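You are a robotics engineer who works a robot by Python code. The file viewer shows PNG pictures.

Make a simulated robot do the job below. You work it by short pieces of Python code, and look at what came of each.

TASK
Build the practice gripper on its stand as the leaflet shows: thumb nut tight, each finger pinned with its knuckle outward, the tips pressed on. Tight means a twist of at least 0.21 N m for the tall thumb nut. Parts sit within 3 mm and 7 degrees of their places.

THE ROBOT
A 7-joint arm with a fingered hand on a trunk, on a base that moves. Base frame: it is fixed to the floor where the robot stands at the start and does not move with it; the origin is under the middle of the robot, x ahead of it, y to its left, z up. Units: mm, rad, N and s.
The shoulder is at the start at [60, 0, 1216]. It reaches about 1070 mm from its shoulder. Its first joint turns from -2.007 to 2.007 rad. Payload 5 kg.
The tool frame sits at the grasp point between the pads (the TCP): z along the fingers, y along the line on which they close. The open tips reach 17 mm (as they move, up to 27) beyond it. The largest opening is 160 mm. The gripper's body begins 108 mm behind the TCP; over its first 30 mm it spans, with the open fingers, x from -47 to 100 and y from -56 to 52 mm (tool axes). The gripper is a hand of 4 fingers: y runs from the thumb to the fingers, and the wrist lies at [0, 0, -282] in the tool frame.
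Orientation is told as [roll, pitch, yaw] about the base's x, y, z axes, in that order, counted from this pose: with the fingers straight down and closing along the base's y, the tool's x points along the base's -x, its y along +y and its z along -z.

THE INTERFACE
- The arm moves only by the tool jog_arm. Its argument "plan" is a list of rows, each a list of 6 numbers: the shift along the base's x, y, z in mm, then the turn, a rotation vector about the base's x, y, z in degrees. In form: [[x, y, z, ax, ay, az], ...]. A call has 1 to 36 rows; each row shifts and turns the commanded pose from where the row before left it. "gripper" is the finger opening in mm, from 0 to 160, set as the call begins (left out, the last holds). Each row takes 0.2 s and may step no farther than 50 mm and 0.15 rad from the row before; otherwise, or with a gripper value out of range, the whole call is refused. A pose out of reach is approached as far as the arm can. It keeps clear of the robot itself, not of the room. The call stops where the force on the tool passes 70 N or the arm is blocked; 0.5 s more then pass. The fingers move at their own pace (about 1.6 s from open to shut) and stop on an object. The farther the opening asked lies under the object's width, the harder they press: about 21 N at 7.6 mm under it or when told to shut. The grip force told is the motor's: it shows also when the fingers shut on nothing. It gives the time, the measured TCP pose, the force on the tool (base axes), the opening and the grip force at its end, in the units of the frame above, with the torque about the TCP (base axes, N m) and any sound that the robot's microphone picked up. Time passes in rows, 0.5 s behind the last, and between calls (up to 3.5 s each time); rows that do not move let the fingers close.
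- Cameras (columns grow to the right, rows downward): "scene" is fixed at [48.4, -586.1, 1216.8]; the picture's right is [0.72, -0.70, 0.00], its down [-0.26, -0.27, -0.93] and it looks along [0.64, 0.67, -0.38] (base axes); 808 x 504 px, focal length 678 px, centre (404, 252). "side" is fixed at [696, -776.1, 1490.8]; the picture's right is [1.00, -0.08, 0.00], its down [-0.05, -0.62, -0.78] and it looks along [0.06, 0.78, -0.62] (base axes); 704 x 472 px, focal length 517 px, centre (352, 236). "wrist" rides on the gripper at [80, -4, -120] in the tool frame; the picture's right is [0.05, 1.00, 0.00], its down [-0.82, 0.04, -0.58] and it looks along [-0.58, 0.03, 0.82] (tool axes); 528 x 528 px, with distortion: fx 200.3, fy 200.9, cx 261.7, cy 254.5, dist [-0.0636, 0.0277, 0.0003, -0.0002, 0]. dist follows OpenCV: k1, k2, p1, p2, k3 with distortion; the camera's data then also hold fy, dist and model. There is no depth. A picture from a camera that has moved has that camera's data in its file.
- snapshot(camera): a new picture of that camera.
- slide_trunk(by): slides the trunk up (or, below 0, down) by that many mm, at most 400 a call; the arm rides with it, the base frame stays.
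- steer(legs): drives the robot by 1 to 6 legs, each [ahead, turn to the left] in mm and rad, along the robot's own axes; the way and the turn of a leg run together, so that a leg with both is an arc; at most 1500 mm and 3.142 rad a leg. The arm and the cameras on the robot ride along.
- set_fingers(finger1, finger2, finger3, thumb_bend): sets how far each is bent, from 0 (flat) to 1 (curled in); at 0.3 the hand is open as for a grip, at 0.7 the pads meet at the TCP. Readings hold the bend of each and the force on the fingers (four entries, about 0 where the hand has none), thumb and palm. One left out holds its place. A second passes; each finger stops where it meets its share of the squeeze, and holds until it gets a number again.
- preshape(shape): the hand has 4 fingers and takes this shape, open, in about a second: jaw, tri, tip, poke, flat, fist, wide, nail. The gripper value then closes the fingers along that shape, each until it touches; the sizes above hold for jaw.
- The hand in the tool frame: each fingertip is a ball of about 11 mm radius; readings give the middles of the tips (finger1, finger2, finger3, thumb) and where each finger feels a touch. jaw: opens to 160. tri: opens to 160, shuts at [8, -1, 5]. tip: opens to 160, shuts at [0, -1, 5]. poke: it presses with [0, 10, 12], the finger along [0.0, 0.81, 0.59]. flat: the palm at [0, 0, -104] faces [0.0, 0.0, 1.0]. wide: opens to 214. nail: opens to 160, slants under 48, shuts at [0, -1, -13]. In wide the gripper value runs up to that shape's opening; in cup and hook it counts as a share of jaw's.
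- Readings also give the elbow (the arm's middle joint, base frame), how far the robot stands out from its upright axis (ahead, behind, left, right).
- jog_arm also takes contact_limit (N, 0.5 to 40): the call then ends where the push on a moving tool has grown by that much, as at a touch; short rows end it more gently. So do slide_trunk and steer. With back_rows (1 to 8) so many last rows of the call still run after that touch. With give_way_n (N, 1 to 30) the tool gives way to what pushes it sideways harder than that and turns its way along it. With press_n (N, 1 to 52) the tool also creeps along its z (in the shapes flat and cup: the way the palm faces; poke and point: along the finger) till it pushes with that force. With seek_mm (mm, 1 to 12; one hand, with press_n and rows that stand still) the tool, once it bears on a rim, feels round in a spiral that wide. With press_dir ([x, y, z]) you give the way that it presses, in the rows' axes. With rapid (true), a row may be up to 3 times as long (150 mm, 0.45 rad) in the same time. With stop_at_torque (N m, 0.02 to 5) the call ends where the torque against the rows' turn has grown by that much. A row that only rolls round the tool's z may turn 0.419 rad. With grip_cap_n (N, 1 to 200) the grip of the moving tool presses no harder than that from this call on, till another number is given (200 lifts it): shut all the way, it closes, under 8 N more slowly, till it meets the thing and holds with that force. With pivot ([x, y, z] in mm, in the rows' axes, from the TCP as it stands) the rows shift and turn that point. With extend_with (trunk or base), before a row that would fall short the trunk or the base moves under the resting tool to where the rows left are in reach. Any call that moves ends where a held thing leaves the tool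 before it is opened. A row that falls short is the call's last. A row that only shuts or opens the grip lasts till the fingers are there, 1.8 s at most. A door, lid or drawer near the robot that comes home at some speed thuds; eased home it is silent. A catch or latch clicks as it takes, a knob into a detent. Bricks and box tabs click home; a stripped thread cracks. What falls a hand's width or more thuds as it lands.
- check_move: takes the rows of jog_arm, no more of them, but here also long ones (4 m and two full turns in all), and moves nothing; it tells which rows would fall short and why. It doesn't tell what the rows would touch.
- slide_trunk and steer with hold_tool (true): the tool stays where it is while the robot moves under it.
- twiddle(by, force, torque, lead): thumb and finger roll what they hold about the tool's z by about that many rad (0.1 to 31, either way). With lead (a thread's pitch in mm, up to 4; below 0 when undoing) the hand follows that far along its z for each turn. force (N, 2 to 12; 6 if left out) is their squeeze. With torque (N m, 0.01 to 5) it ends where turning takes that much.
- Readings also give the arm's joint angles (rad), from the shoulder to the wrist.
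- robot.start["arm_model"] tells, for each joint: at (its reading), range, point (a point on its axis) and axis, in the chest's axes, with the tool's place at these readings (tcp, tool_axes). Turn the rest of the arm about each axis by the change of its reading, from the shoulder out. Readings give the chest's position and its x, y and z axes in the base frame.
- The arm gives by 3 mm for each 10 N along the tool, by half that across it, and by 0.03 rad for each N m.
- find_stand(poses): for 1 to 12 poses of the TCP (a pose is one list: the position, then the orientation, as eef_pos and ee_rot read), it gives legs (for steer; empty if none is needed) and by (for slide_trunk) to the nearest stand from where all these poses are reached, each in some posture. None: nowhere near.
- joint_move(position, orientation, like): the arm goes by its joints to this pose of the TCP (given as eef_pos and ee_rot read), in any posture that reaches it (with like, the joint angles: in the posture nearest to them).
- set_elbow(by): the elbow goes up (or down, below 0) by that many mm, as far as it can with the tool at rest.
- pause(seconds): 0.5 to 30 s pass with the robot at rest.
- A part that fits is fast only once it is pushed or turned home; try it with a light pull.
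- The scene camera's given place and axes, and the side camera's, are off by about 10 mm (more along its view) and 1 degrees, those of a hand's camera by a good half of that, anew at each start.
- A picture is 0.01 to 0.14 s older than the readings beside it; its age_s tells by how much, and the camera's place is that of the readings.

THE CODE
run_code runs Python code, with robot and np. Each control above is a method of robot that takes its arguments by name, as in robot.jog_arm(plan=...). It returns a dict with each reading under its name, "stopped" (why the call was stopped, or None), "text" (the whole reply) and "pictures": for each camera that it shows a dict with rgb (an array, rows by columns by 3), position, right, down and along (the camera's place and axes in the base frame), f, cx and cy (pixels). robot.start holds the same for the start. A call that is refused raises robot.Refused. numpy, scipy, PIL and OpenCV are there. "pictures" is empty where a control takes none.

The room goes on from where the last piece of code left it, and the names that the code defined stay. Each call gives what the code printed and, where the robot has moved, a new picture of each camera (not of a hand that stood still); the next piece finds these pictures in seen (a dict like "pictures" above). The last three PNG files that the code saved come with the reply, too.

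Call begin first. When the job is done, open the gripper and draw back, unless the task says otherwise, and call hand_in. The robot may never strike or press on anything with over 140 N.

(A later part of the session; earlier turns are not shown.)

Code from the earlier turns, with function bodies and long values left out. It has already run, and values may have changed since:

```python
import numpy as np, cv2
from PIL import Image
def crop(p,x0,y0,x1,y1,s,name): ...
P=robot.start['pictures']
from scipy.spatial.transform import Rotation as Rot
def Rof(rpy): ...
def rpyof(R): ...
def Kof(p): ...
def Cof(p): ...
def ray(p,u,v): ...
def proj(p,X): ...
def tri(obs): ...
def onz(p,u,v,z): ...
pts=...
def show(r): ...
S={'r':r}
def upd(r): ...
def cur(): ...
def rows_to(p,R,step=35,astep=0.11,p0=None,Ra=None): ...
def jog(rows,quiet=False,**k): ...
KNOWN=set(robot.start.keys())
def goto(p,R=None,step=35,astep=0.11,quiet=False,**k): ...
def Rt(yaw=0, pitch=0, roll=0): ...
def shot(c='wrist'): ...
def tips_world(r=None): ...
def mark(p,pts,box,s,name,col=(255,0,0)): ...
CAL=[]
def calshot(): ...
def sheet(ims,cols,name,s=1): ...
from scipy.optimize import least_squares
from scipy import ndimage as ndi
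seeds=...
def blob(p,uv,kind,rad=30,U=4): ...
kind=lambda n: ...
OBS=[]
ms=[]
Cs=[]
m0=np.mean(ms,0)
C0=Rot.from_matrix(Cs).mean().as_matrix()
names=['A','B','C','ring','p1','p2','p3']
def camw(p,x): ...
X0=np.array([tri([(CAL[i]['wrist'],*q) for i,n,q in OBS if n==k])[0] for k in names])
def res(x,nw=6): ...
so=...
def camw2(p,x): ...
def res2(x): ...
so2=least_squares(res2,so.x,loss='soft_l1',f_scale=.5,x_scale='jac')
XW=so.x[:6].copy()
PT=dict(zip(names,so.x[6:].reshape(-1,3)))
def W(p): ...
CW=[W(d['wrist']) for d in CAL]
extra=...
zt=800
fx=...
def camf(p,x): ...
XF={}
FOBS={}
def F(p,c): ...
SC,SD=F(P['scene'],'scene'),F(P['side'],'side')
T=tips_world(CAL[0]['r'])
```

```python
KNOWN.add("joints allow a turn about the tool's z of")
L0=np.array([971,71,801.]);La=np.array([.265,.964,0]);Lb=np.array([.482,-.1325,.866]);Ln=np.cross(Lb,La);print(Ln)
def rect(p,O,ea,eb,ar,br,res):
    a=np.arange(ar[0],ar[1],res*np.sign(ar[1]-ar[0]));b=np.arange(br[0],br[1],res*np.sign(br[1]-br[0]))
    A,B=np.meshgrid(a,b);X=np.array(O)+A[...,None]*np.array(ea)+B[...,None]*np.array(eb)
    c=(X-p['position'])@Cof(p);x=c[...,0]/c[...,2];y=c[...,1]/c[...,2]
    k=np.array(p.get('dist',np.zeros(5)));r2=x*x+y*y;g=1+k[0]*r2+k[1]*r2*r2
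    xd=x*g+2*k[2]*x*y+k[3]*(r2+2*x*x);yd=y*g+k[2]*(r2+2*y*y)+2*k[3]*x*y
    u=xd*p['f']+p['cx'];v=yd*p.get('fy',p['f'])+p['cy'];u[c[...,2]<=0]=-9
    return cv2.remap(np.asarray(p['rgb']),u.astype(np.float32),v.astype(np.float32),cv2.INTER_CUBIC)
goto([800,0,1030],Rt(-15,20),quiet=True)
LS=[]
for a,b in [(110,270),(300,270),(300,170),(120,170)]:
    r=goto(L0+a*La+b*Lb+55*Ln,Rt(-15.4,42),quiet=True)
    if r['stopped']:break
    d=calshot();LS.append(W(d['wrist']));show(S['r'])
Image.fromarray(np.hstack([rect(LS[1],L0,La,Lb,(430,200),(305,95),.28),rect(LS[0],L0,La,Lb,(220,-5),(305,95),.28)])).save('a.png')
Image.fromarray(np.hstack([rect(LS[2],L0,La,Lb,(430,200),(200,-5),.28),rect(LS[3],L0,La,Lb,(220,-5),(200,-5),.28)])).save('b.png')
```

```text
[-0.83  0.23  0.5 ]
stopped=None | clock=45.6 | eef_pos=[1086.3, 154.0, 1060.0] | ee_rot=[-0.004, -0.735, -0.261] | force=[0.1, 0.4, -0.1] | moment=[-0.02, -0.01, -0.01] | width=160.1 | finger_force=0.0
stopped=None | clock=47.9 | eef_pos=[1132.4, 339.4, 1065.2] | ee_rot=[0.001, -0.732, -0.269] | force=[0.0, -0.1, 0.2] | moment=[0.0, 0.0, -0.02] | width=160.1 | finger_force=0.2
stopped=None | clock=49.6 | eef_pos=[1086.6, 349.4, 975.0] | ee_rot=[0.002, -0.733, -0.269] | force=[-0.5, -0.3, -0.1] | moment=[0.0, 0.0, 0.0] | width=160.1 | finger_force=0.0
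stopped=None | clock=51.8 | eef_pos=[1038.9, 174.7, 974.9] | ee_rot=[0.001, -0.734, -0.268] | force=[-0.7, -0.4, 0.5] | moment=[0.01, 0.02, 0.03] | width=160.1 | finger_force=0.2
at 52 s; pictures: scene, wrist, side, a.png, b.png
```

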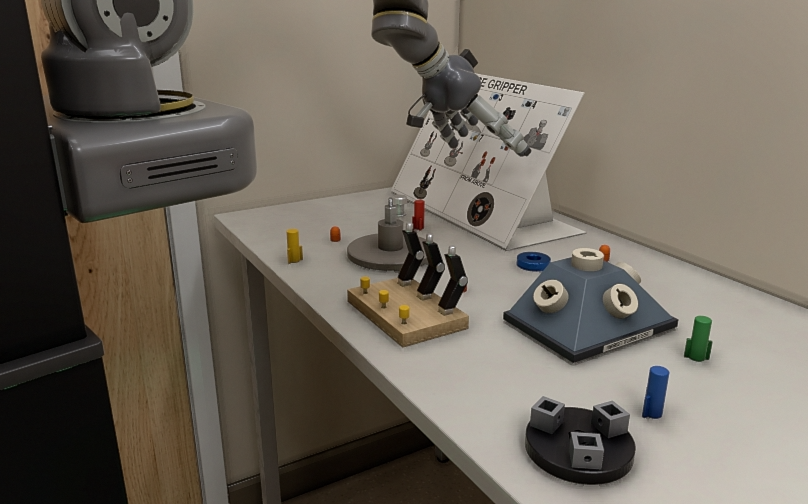

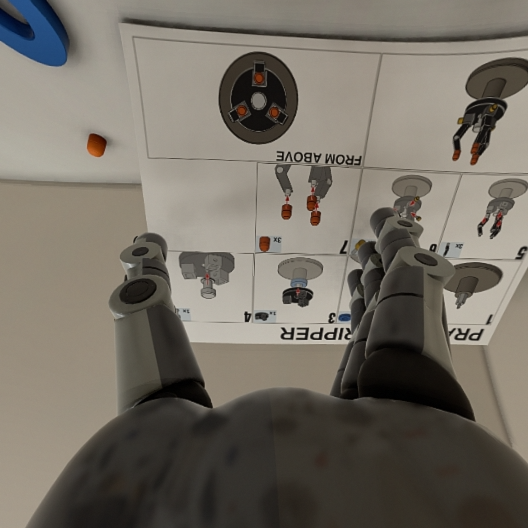

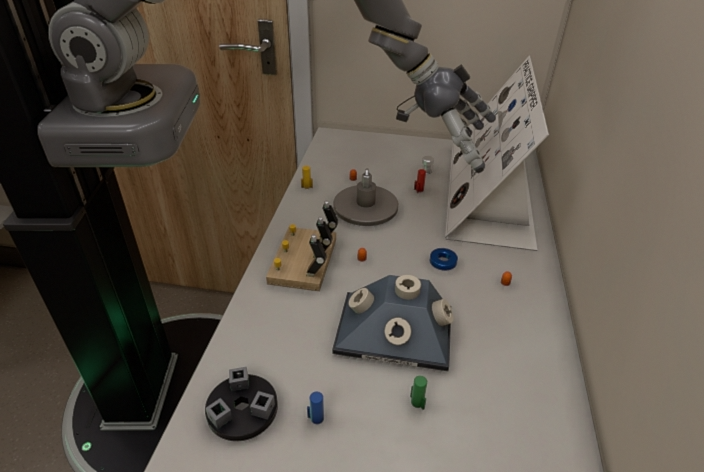

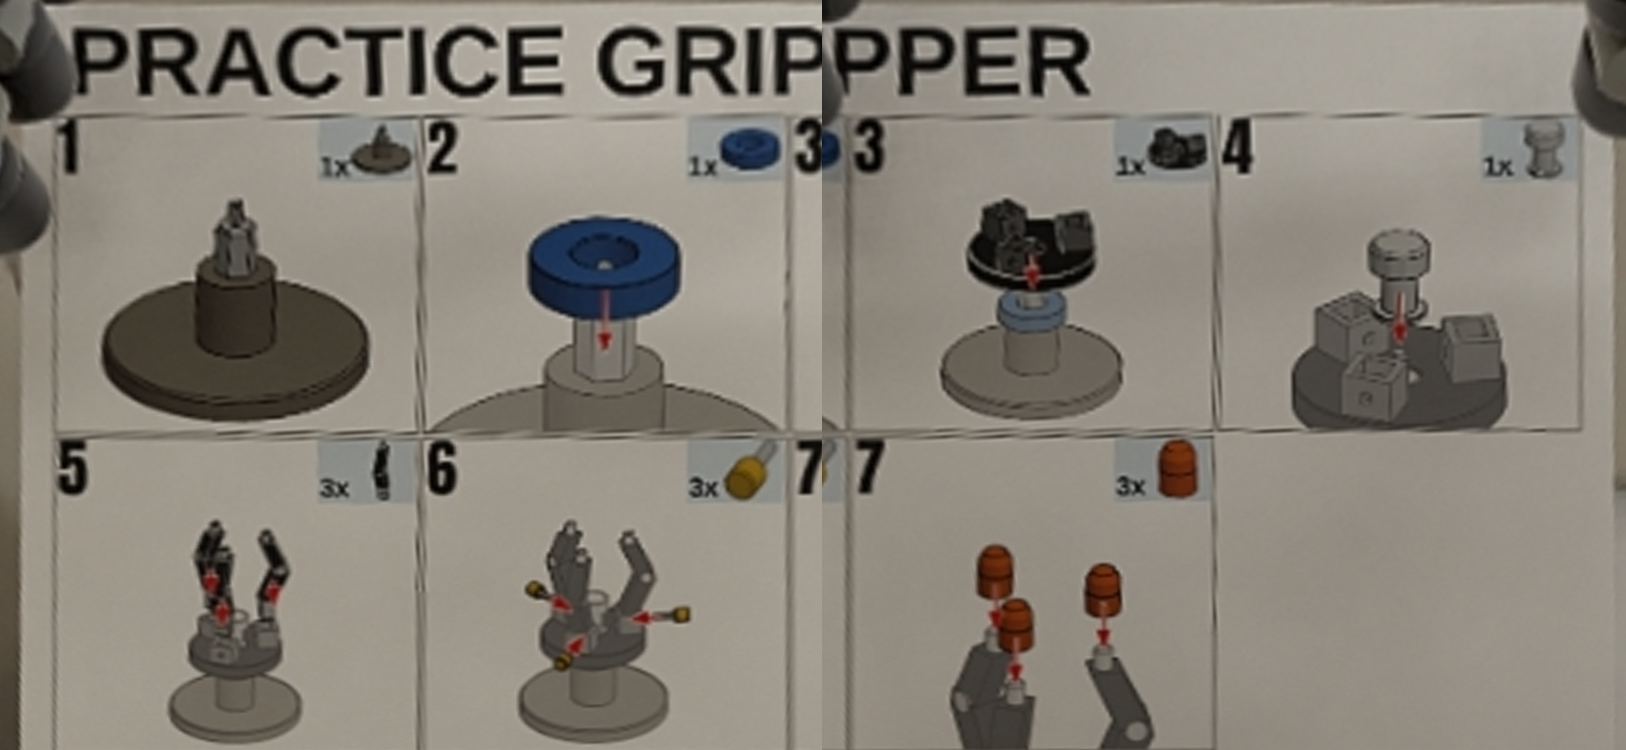

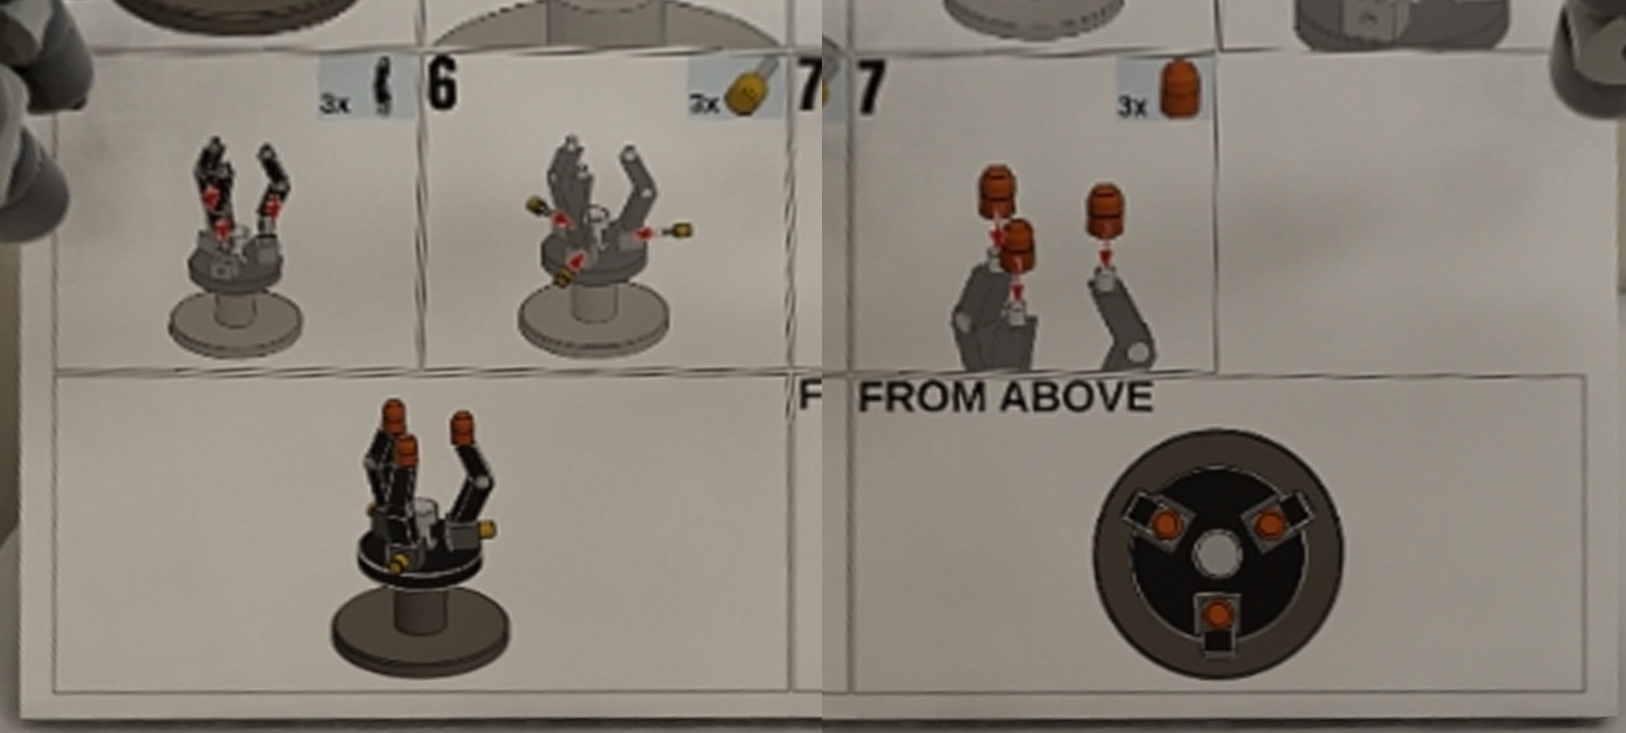

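```python
def campose(cpos,R): return np.array(cpos)-R@(m0+XW[:3])
goto([950,180,1020],Rt(-15,10),quiet=True)
ST=np.array([812,198.5])
SV=[]
goto(campose([812,198.5,1070],Rt(-15,0)),Rt(-15,0),quiet=True);SV.append(W(calshot()['wrist']))
for yaw in (-15,45,-75):
    r=goto([812,198.5,960],Rt(yaw,0),quiet=True);SV.append(W(calshot()['wrist']))
goto([900,100,960],Rt(-15,0),quiet=True)
goto([985,-10,950],Rt(-15,0),quiet=True);RV=[W(calshot()['wrist'])]
ex=np.array([1.,0,0]);ey=np.array([0,1.,0]);ez=np.array([0,0,1.])
def top(p,c,z,h=40,res=.1,grid=10):
    # picture: x up, y to the left
    im=rect(p,[c[0],c[1],z],ey,ex,(h,-h),(h,-h),res).copy();n=im.shape[0]
    if grid:
        for g in np.arange(-(h//grid)*grid,h+1e-6,grid):
            for g2 in np.arange(-(h//grid)*grid,h+1e-6,grid):
                cv2.drawMarker(im,(int(round((h-g)/res)),int(round((h-g2)/res))),(255,0,0) if (g,g2)!=(0,0) else (0,255,0),cv2.MARKER_CROSS,7,1)
    return im
sheet([top(p,ST,885,30,.1) for p in SV],2,'a.png')
def sidev(p,c,zr,h=40,res=.1,grid=10):
    c=np.array([c[0],c[1],0.]);d=c-p['position'];d[2]=0;d/=np.linalg.norm(d);rt=np.cross(d,ez)
    im=rect(p,c,rt,ez,(-h,h),(zr[1],zr[0]),res).copy()
    for g in np.arange(-(h//grid)*grid,h+1e-6,grid):
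        for z in np.arange(np.ceil(zr[0]/grid)*grid,zr[1],grid):
            cv2.drawMarker(im,(int(round((g+h)/res)),int(round((zr[1]-z)/res))),(255,0,0),cv2.MARKER_CROSS,7,1)
    for z in np.arange(np.ceil(zr[0]/grid)*grid,zr[1],grid): cv2.putText(im,str(int(z)),(2,int((zr[1]-z)/res)-3),0,.45,(255,255,0),1)
    return im
sheet([sidev(p,ST,(790,910),35,.14) for p in [SC,SD,CW[4]]],3,'b.png')
sheet([top(RV[0],PT['ring'],810,30,.1),top(CW[5],PT['ring'],810,30,.1)],2,'c.png')
```

```text
at 70 s; pictures: scene, wrist, side, a.png, b.png, c.png
```

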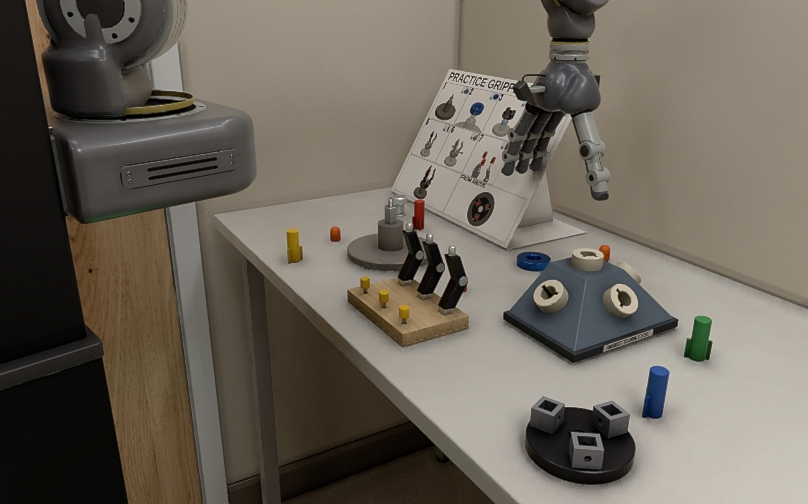

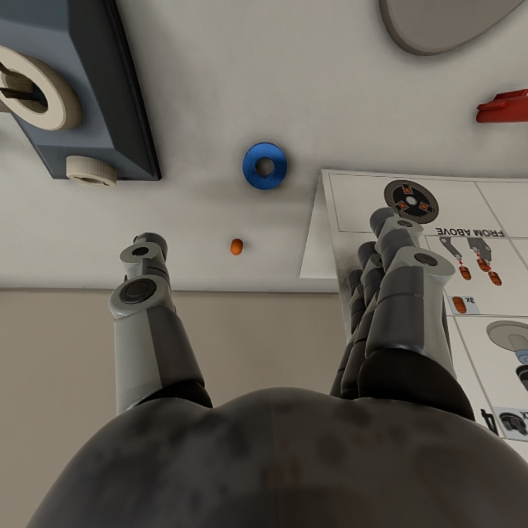

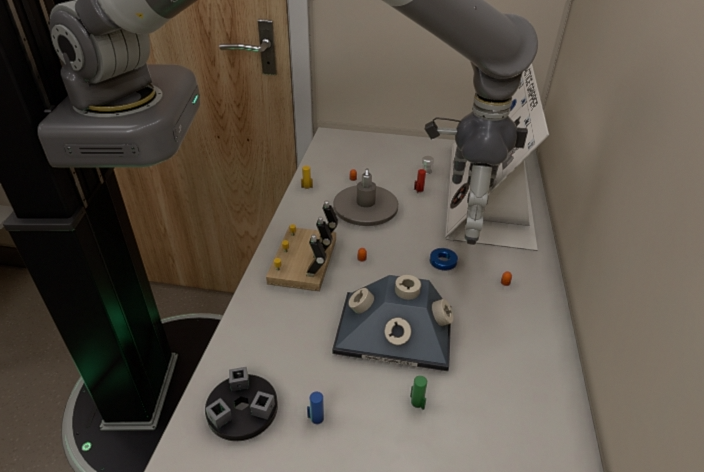

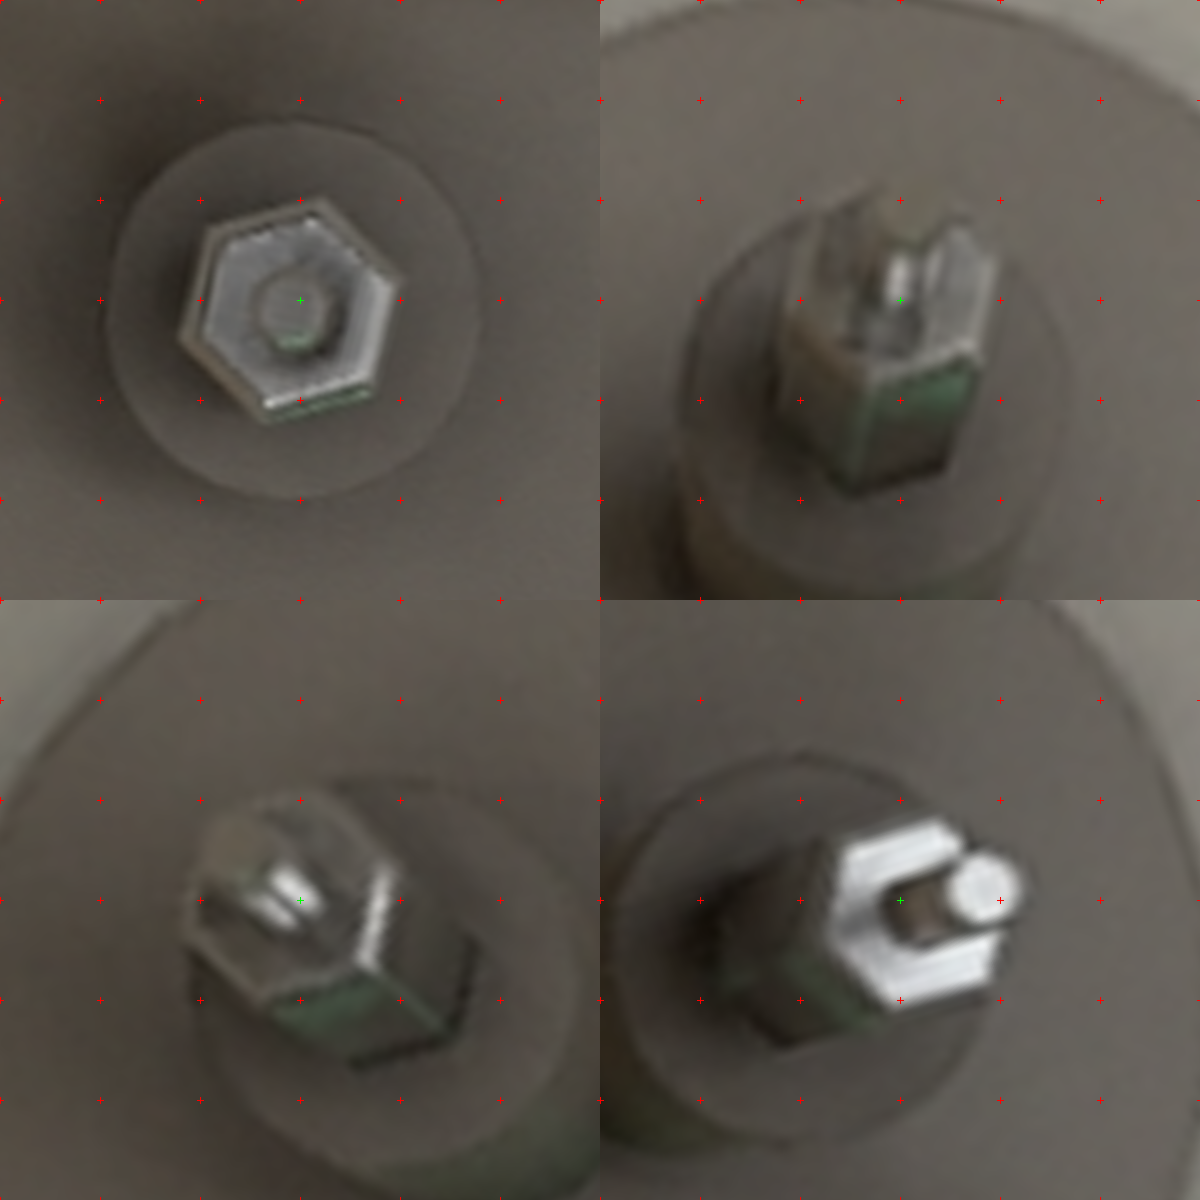

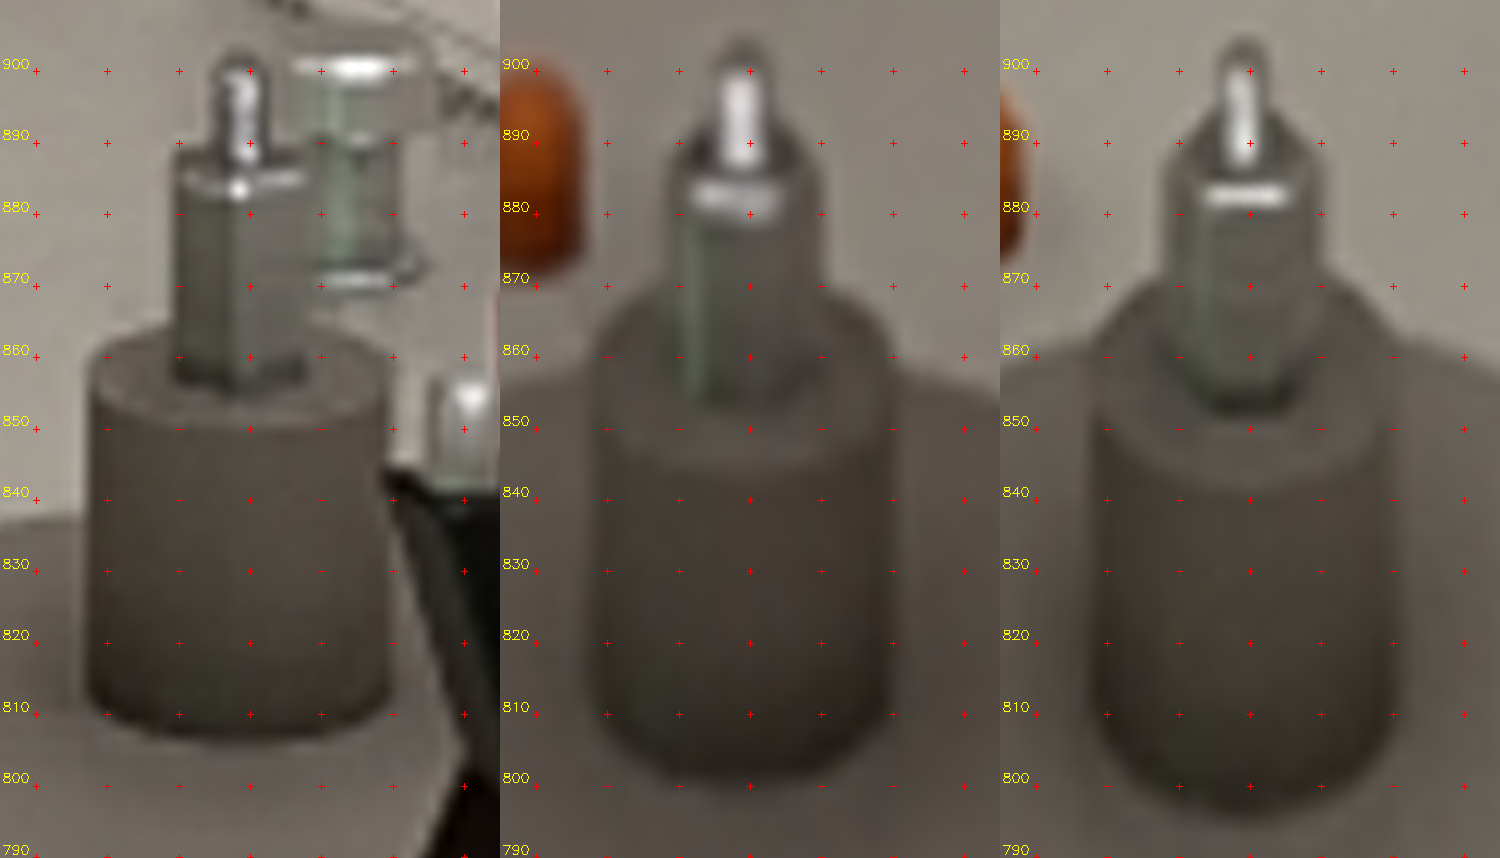

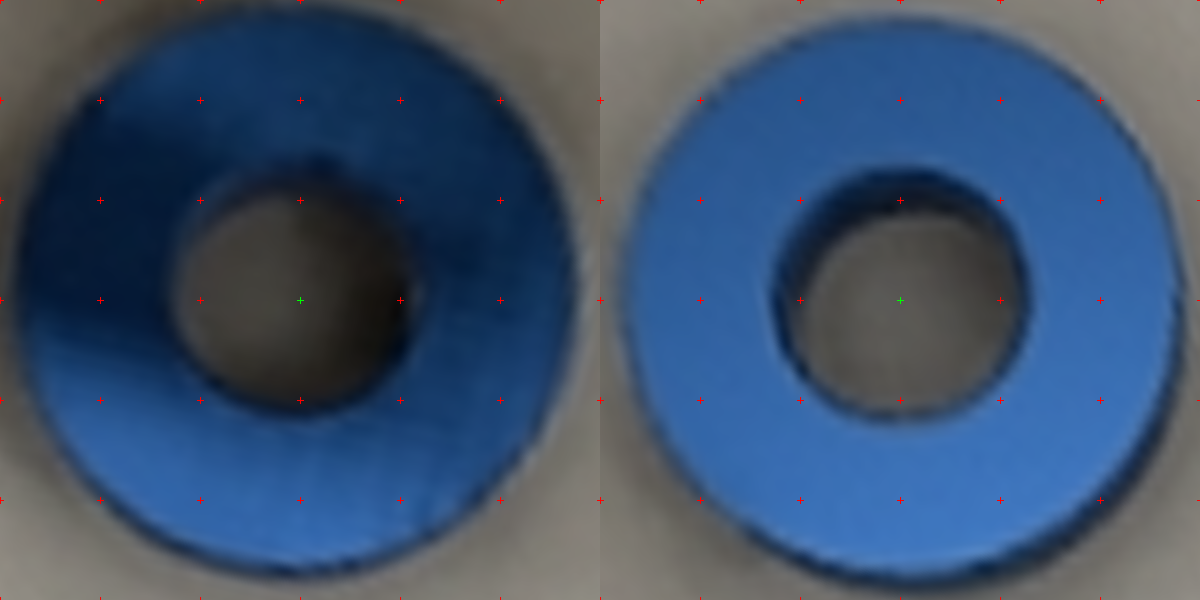

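```python
ST=np.array([811.0,199.3])
goto([850,-40,1000],Rt(-15,0),quiet=True)
goto([640,-200,1020],Rt(-40,0),quiet=True)
Z6=[0,0,0,0,0,0]
FT={};ims=[];wi=[]
for sh in ['tri','tip','nail','jaw']:
    r=upd(robot.preshape(shape=sh));print(sh,r['width'],r['fingertips'])
    for g in [120,100,80,60,45,30,20,10]:
        r=jog([Z6]*2,gripper=g,quiet=True);FT[sh,g]=np.array(r['fingertips']);print('  ',g,r['width'],r['fingertips'])
        if g in(60,20): ims.append(np.asarray(r['pictures']['scene']['rgb'])[0:260,400:660]);wi.append(r['pictures']['wrist']['rgb'])
sheet(ims,4,'a.png',1.5);sheet(wi,4,'b.png',.75)
```

```text
tri 160.1 [[29.6, 90.3, 6.7], [0.2, 90.1, 5.3], [-30.5, 122.3, -13.8], [0.5, -93.1, 4.2]]
   >> ['mean force: [0.09, 0.23, -0.24]']
   120 118.4 [[29.2, 70.1, 7.0], [-0.1, 69.9, 6.9], [-29.6, 123.4, -14.5], [0.0, -72.8, 4.7]]
   >> ['mean force: [0.1, 0.09, 0.22]']
   100 99.0 [[30.2, 60.2, 6.7], [0.7, 60.2, 6.6], [-29.7, 125.0, -15.9], [0.1, -62.6, 3.1]]
   >> ['mean force: [0.04, 0.12, 0.09]']
   80 80.0 [[30.7, 50.4, 7.6], [0.2, 50.0, 6.7], [-30.5, 123.1, -12.5], [0.2, -52.7, 4.4]]
   >> ['mean force: [0.14, 0.06, -0.1]']
   60 60.3 [[31.3, 41.0, 6.2], [0.5, 41.3, 6.1], [-30.4, 126.2, -15.3], [-0.8, -42.8, 4.8]]
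Traceback (most recent call last):
  File "code14", line 11, in <module>
    if g in(60,20): ims.append(np.asarray(r['pictures']['scene']['rgb'])[0:260,400:660]);wi.append(r['pictures']['wrist']['rgb'])
                                          ~~~~~~~~~~~~~^^^^^^^^^
KeyError: 'scene'
at 80 s; pictures: scene, wrist, side
```

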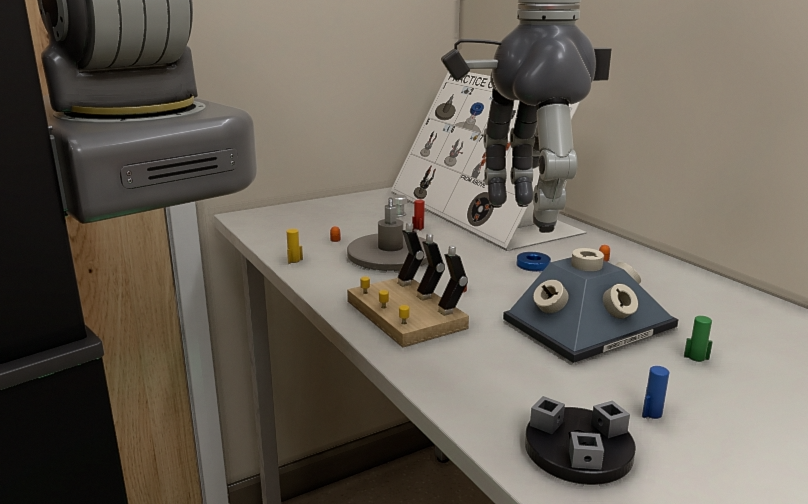

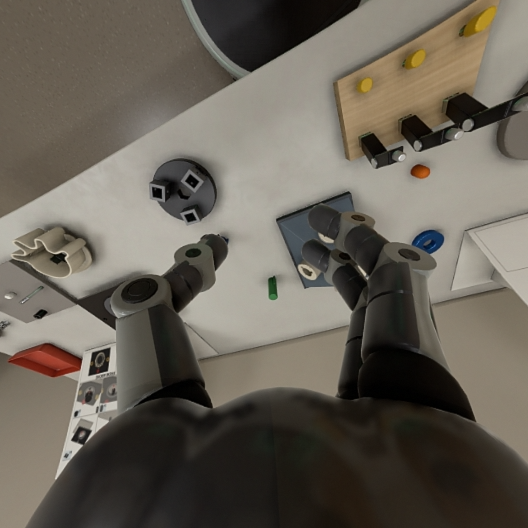

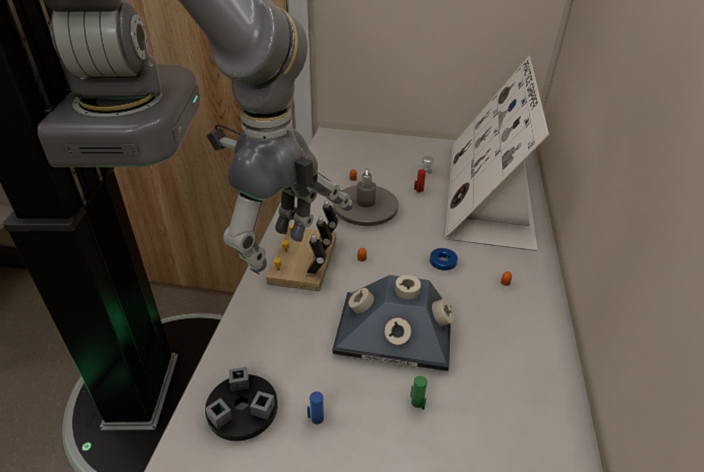

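```python
KNOWN.add('mean force')
goto([640,-200,1020],Rt(33,0),quiet=True)
ims=[];wi=[]
for sh in ['tip','nail','jaw']:
    r=upd(robot.preshape(shape=sh));print(sh,r['width'],r['fingertips'])
    for g in [80,60,45,30,20,10]:
        r=jog([Z6]*2,gripper=g,quiet=True);FT[sh,g]=np.array(r['fingertips']);print('  ',g,r['width'],r['fingertips'])
        if g in(45,10): ims.append(np.asarray(shot('scene')['rgb'])[40:270,380:660]);wi.append(shot()['rgb'])
sheet(ims,3,'a.png',2);sheet(wi,3,'b.png',1)
```

```text
tip 159.1 [[29.3, 118.2, -8.6], [-0.2, 89.5, 7.5], [-30.4, 126.2, -15.3], [-0.5, -88.6, 6.6]]
   80 80.1 [[29.7, 124.8, -15.0], [-0.1, 49.9, 5.7], [-30.1, 122.2, -11.7], [0.6, -53.7, 4.1]]
   60 60.4 [[29.7, 124.8, -15.0], [-0.1, 40.2, 5.8], [-29.4, 120.1, -10.1], [-0.2, -42.7, 3.7]]
   45 44.2 [[29.7, 122.4, -11.2], [0.3, 31.4, 5.9], [-30.1, 122.6, -12.0], [-0.5, -35.0, 4.1]]
   30 28.6 [[29.9, 125.1, -15.1], [1.4, 24.7, 5.9], [-30.3, 122.5, -13.4], [-0.2, -27.9, 3.8]]
   20 18.8 [[29.9, 125.1, -15.1], [-0.6, 19.8, 5.4], [-30.3, 122.5, -13.4], [-0.1, -22.0, 4.0]]
   10 8.3 [[30.2, 123.2, -12.9], [0.5, 15.2, 5.9], [-30.8, 125.3, -15.4], [1.2, -18.2, 3.9]]
nail 160.0 [[29.9, 124.5, -14.5], [0.8, 88.8, 7.2], [-30.2, 123.1, -14.5], [0.3, -88.2, 5.9]]
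   80 80.4 [[29.6, 122.1, -12.8], [0.6, 50.3, 5.6], [-30.2, 123.1, -14.5], [-0.6, -53.8, 4.1]]
   60 59.0 [[29.7, 124.5, -14.4], [0.3, 39.2, -3.0], [-29.8, 121.3, -10.4], [-0.7, -42.1, -5.3]]
   45 46.9 [[30.4, 124.7, -14.5], [0.4, 31.8, -12.0], [-30.6, 124.4, -14.0], [0.1, -35.1, -14.0]]
   30 28.3 [[29.8, 123.4, -14.6], [0.0, 25.0, -10.7], [-29.5, 124.3, -14.0], [-0.2, -28.0, -13.7]]
   20 18.3 [[29.8, 123.4, -14.6], [0.2, 19.6, -12.1], [-30.3, 125.2, -15.6], [0.0, -22.6, -14.6]]
   10 9.2 [[30.7, 121.6, -12.5], [0.1, 15.0, -12.9], [-30.7, 124.3, -14.9], [0.0, -17.4, -14.4]]
jaw 159.5 [[29.6, 92.8, 6.0], [0.0, 87.9, 7.3], [-30.1, 92.2, 6.0], [0.3, -88.9, 5.6]]
   80 78.7 [[29.2, 50.2, 5.9], [0.9, 49.9, 5.5], [-30.0, 50.1, 5.9], [-0.4, -52.1, 4.2]]
   60 59.5 [[30.6, 39.4, 6.3], [-0.4, 39.9, 6.2], [-29.5, 39.4, 6.1], [-0.8, -41.8, 3.6]]
   45 45.7 [[30.0, 32.8, 5.9], [0.4, 33.0, 6.2], [-30.3, 33.1, 5.6], [-0.4, -34.6, 4.7]]
   30 29.4 [[30.0, 24.7, 6.0], [-0.2, 26.1, 5.4], [-30.1, 25.8, 7.5], [0.1, -27.6, 3.7]]
   20 20.3 [[29.9, 20.1, 6.7], [-0.9, 21.7, 5.9], [-30.3, 20.2, 6.5], [0.4, -22.9, 3.5]]
   10 9.9 [[30.3, 15.6, 5.4], [-0.5, 14.4, 5.8], [-29.4, 15.5, 5.7], [0.4, -16.8, 3.6]]
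at 114 s; pictures: scene, wrist, side, a.png, b.png
```

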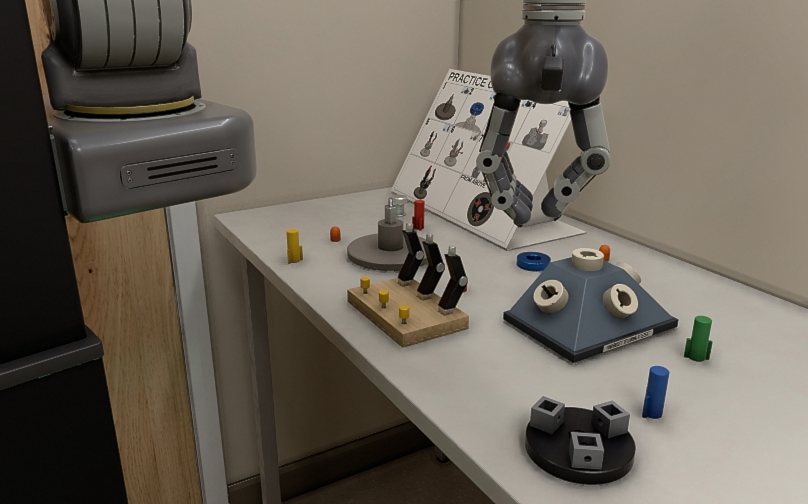

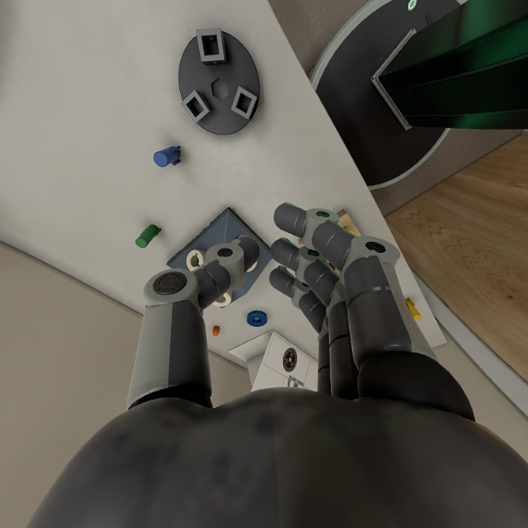

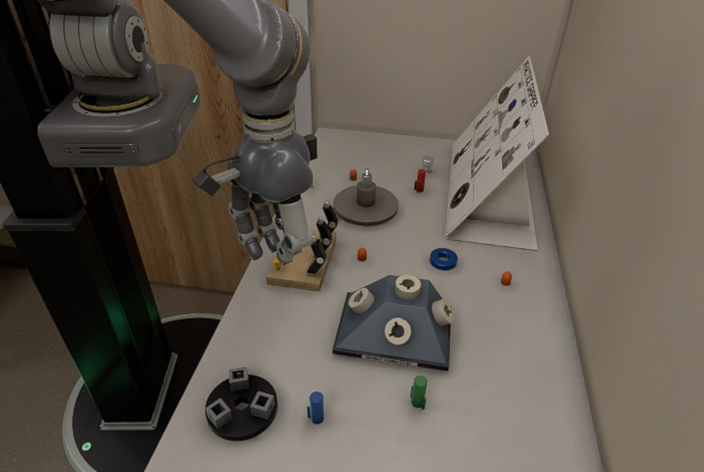

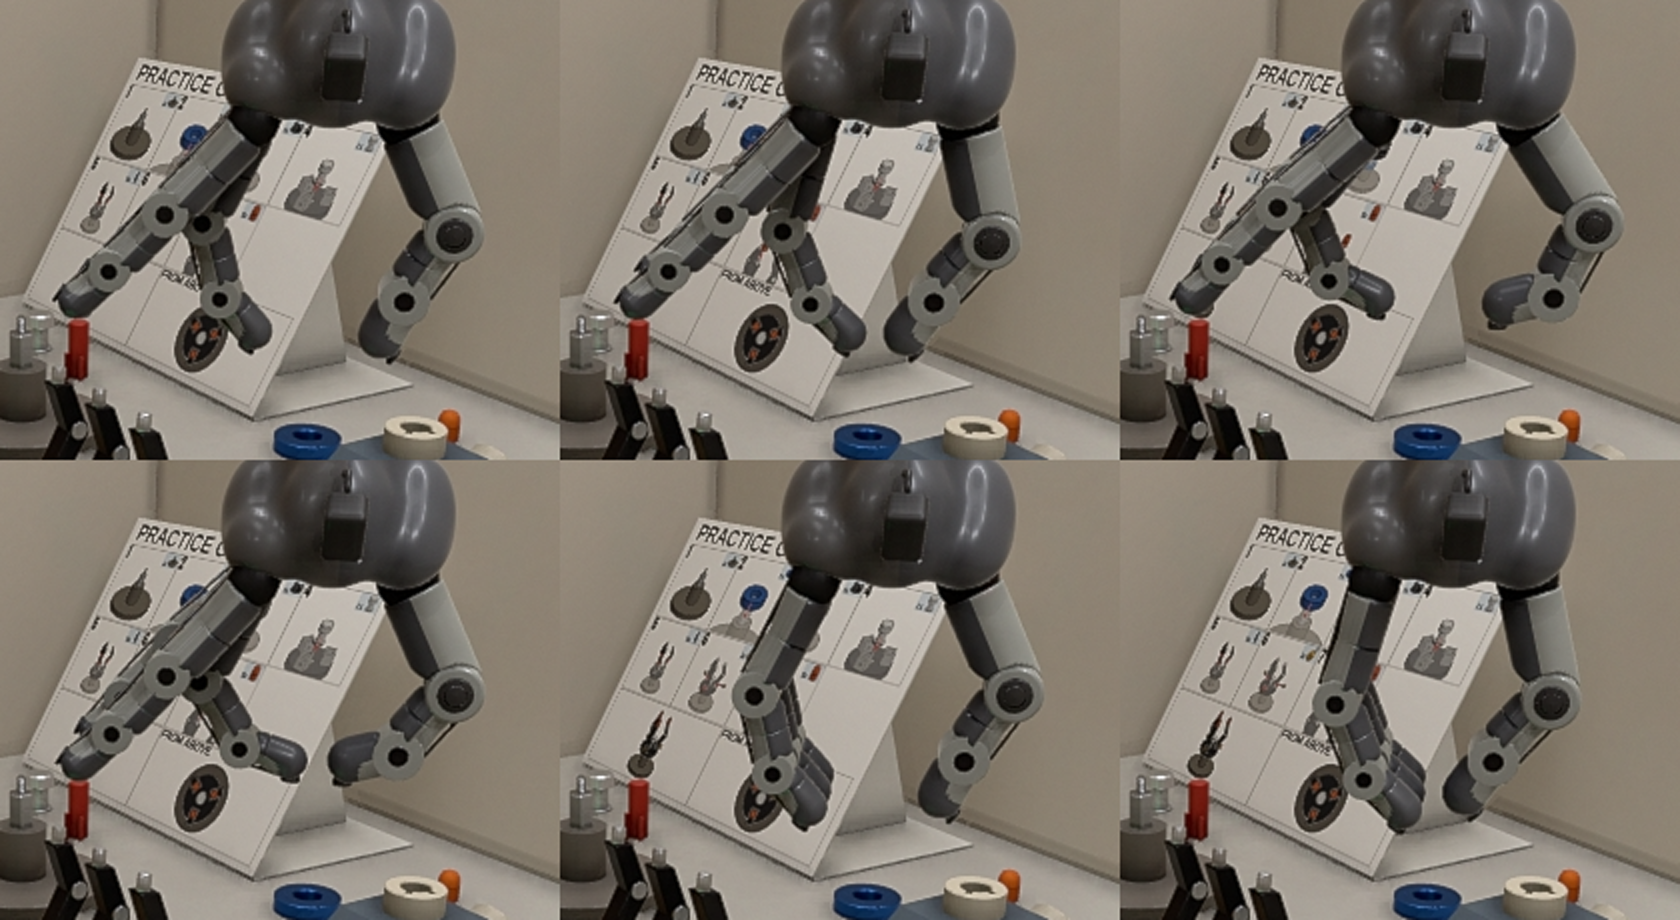

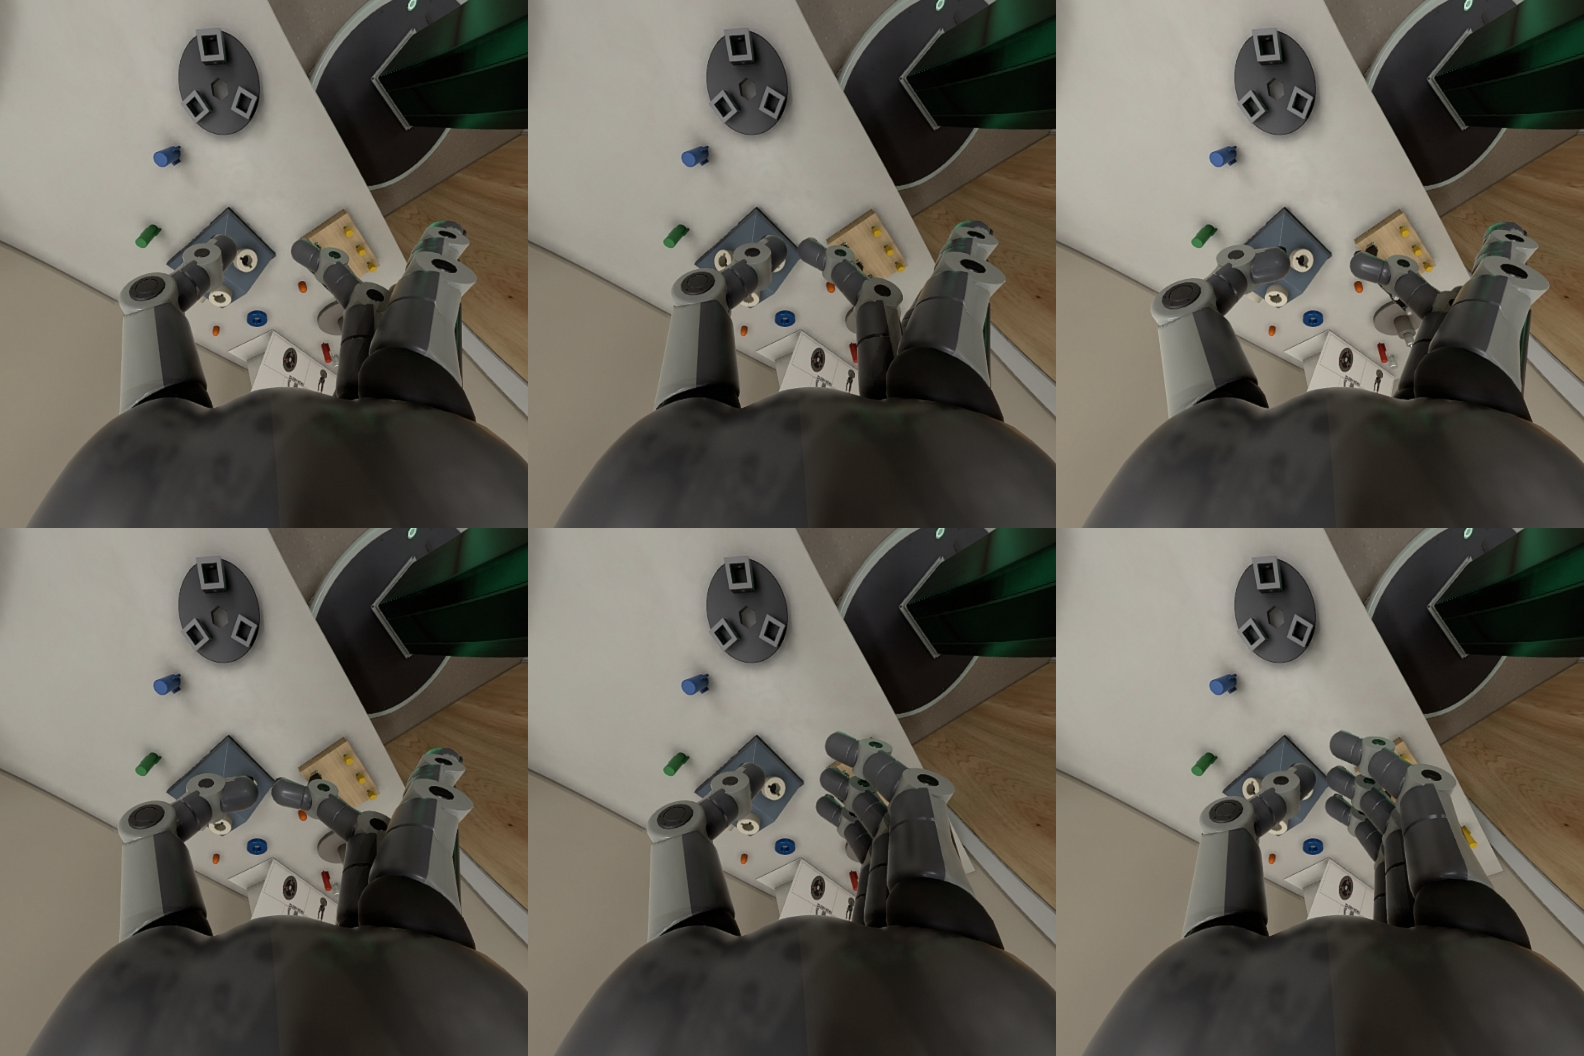

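```python
def plan(p,z,xr=(1150,500),yr=(500,-450),res=.8):
    im=rect(p,[0,0,z],ey,ex,yr,xr,res).copy()
    for x in range(500,1200,50):
        for y in range(-450,550,50):
            q=(int((yr[0]-y)/res),int((xr[0]-x)/res));cv2.drawMarker(im,q,(255,0,0),cv2.MARKER_CROSS,7,1)
            if x%100==0 and y%100==0: cv2.putText(im,f'{x},{y}',(q[0]+3,q[1]-3),0,.35,(255,255,0),1)
    return im
Image.fromarray(plan(SD,800)).save('a.png')
Image.fromarray(plan(CW[3],800)).save('b.png')
for n,a,b in [('pyr top sock',(588,253),(407.5,283)),('pyr near',(550,292),(359,298)),('pyr S',(623,299),(398,331)),('red',(419.5,201),(421.5,171))]:
    print(n,*tri([(SC,*a),(SD,*b)]))
print(onz(SD,334,352,800),onz(SD,450,368,800),onz(SD,347,293,808),onz(RV[0],161,181,800))
```

```text
pyr top sock [ 845.49 -156.05  892.62] [0.21 0.21]
pyr near [ 765.23 -151.72  858.36] [0.29 0.29]
pyr S [ 821.81 -226.1   854.7 ] [0.25 0.25]
red [949.02 262.87 852.06] [0.1 0.1]
[ 718.75 -217.58  800.  ] [ 905.37 -262.8   800.  ] [749.17 -87.96 808.  ] [ 937.53 -141.71  800.  ]
at 114 s; pictures: a.png, b.png
```

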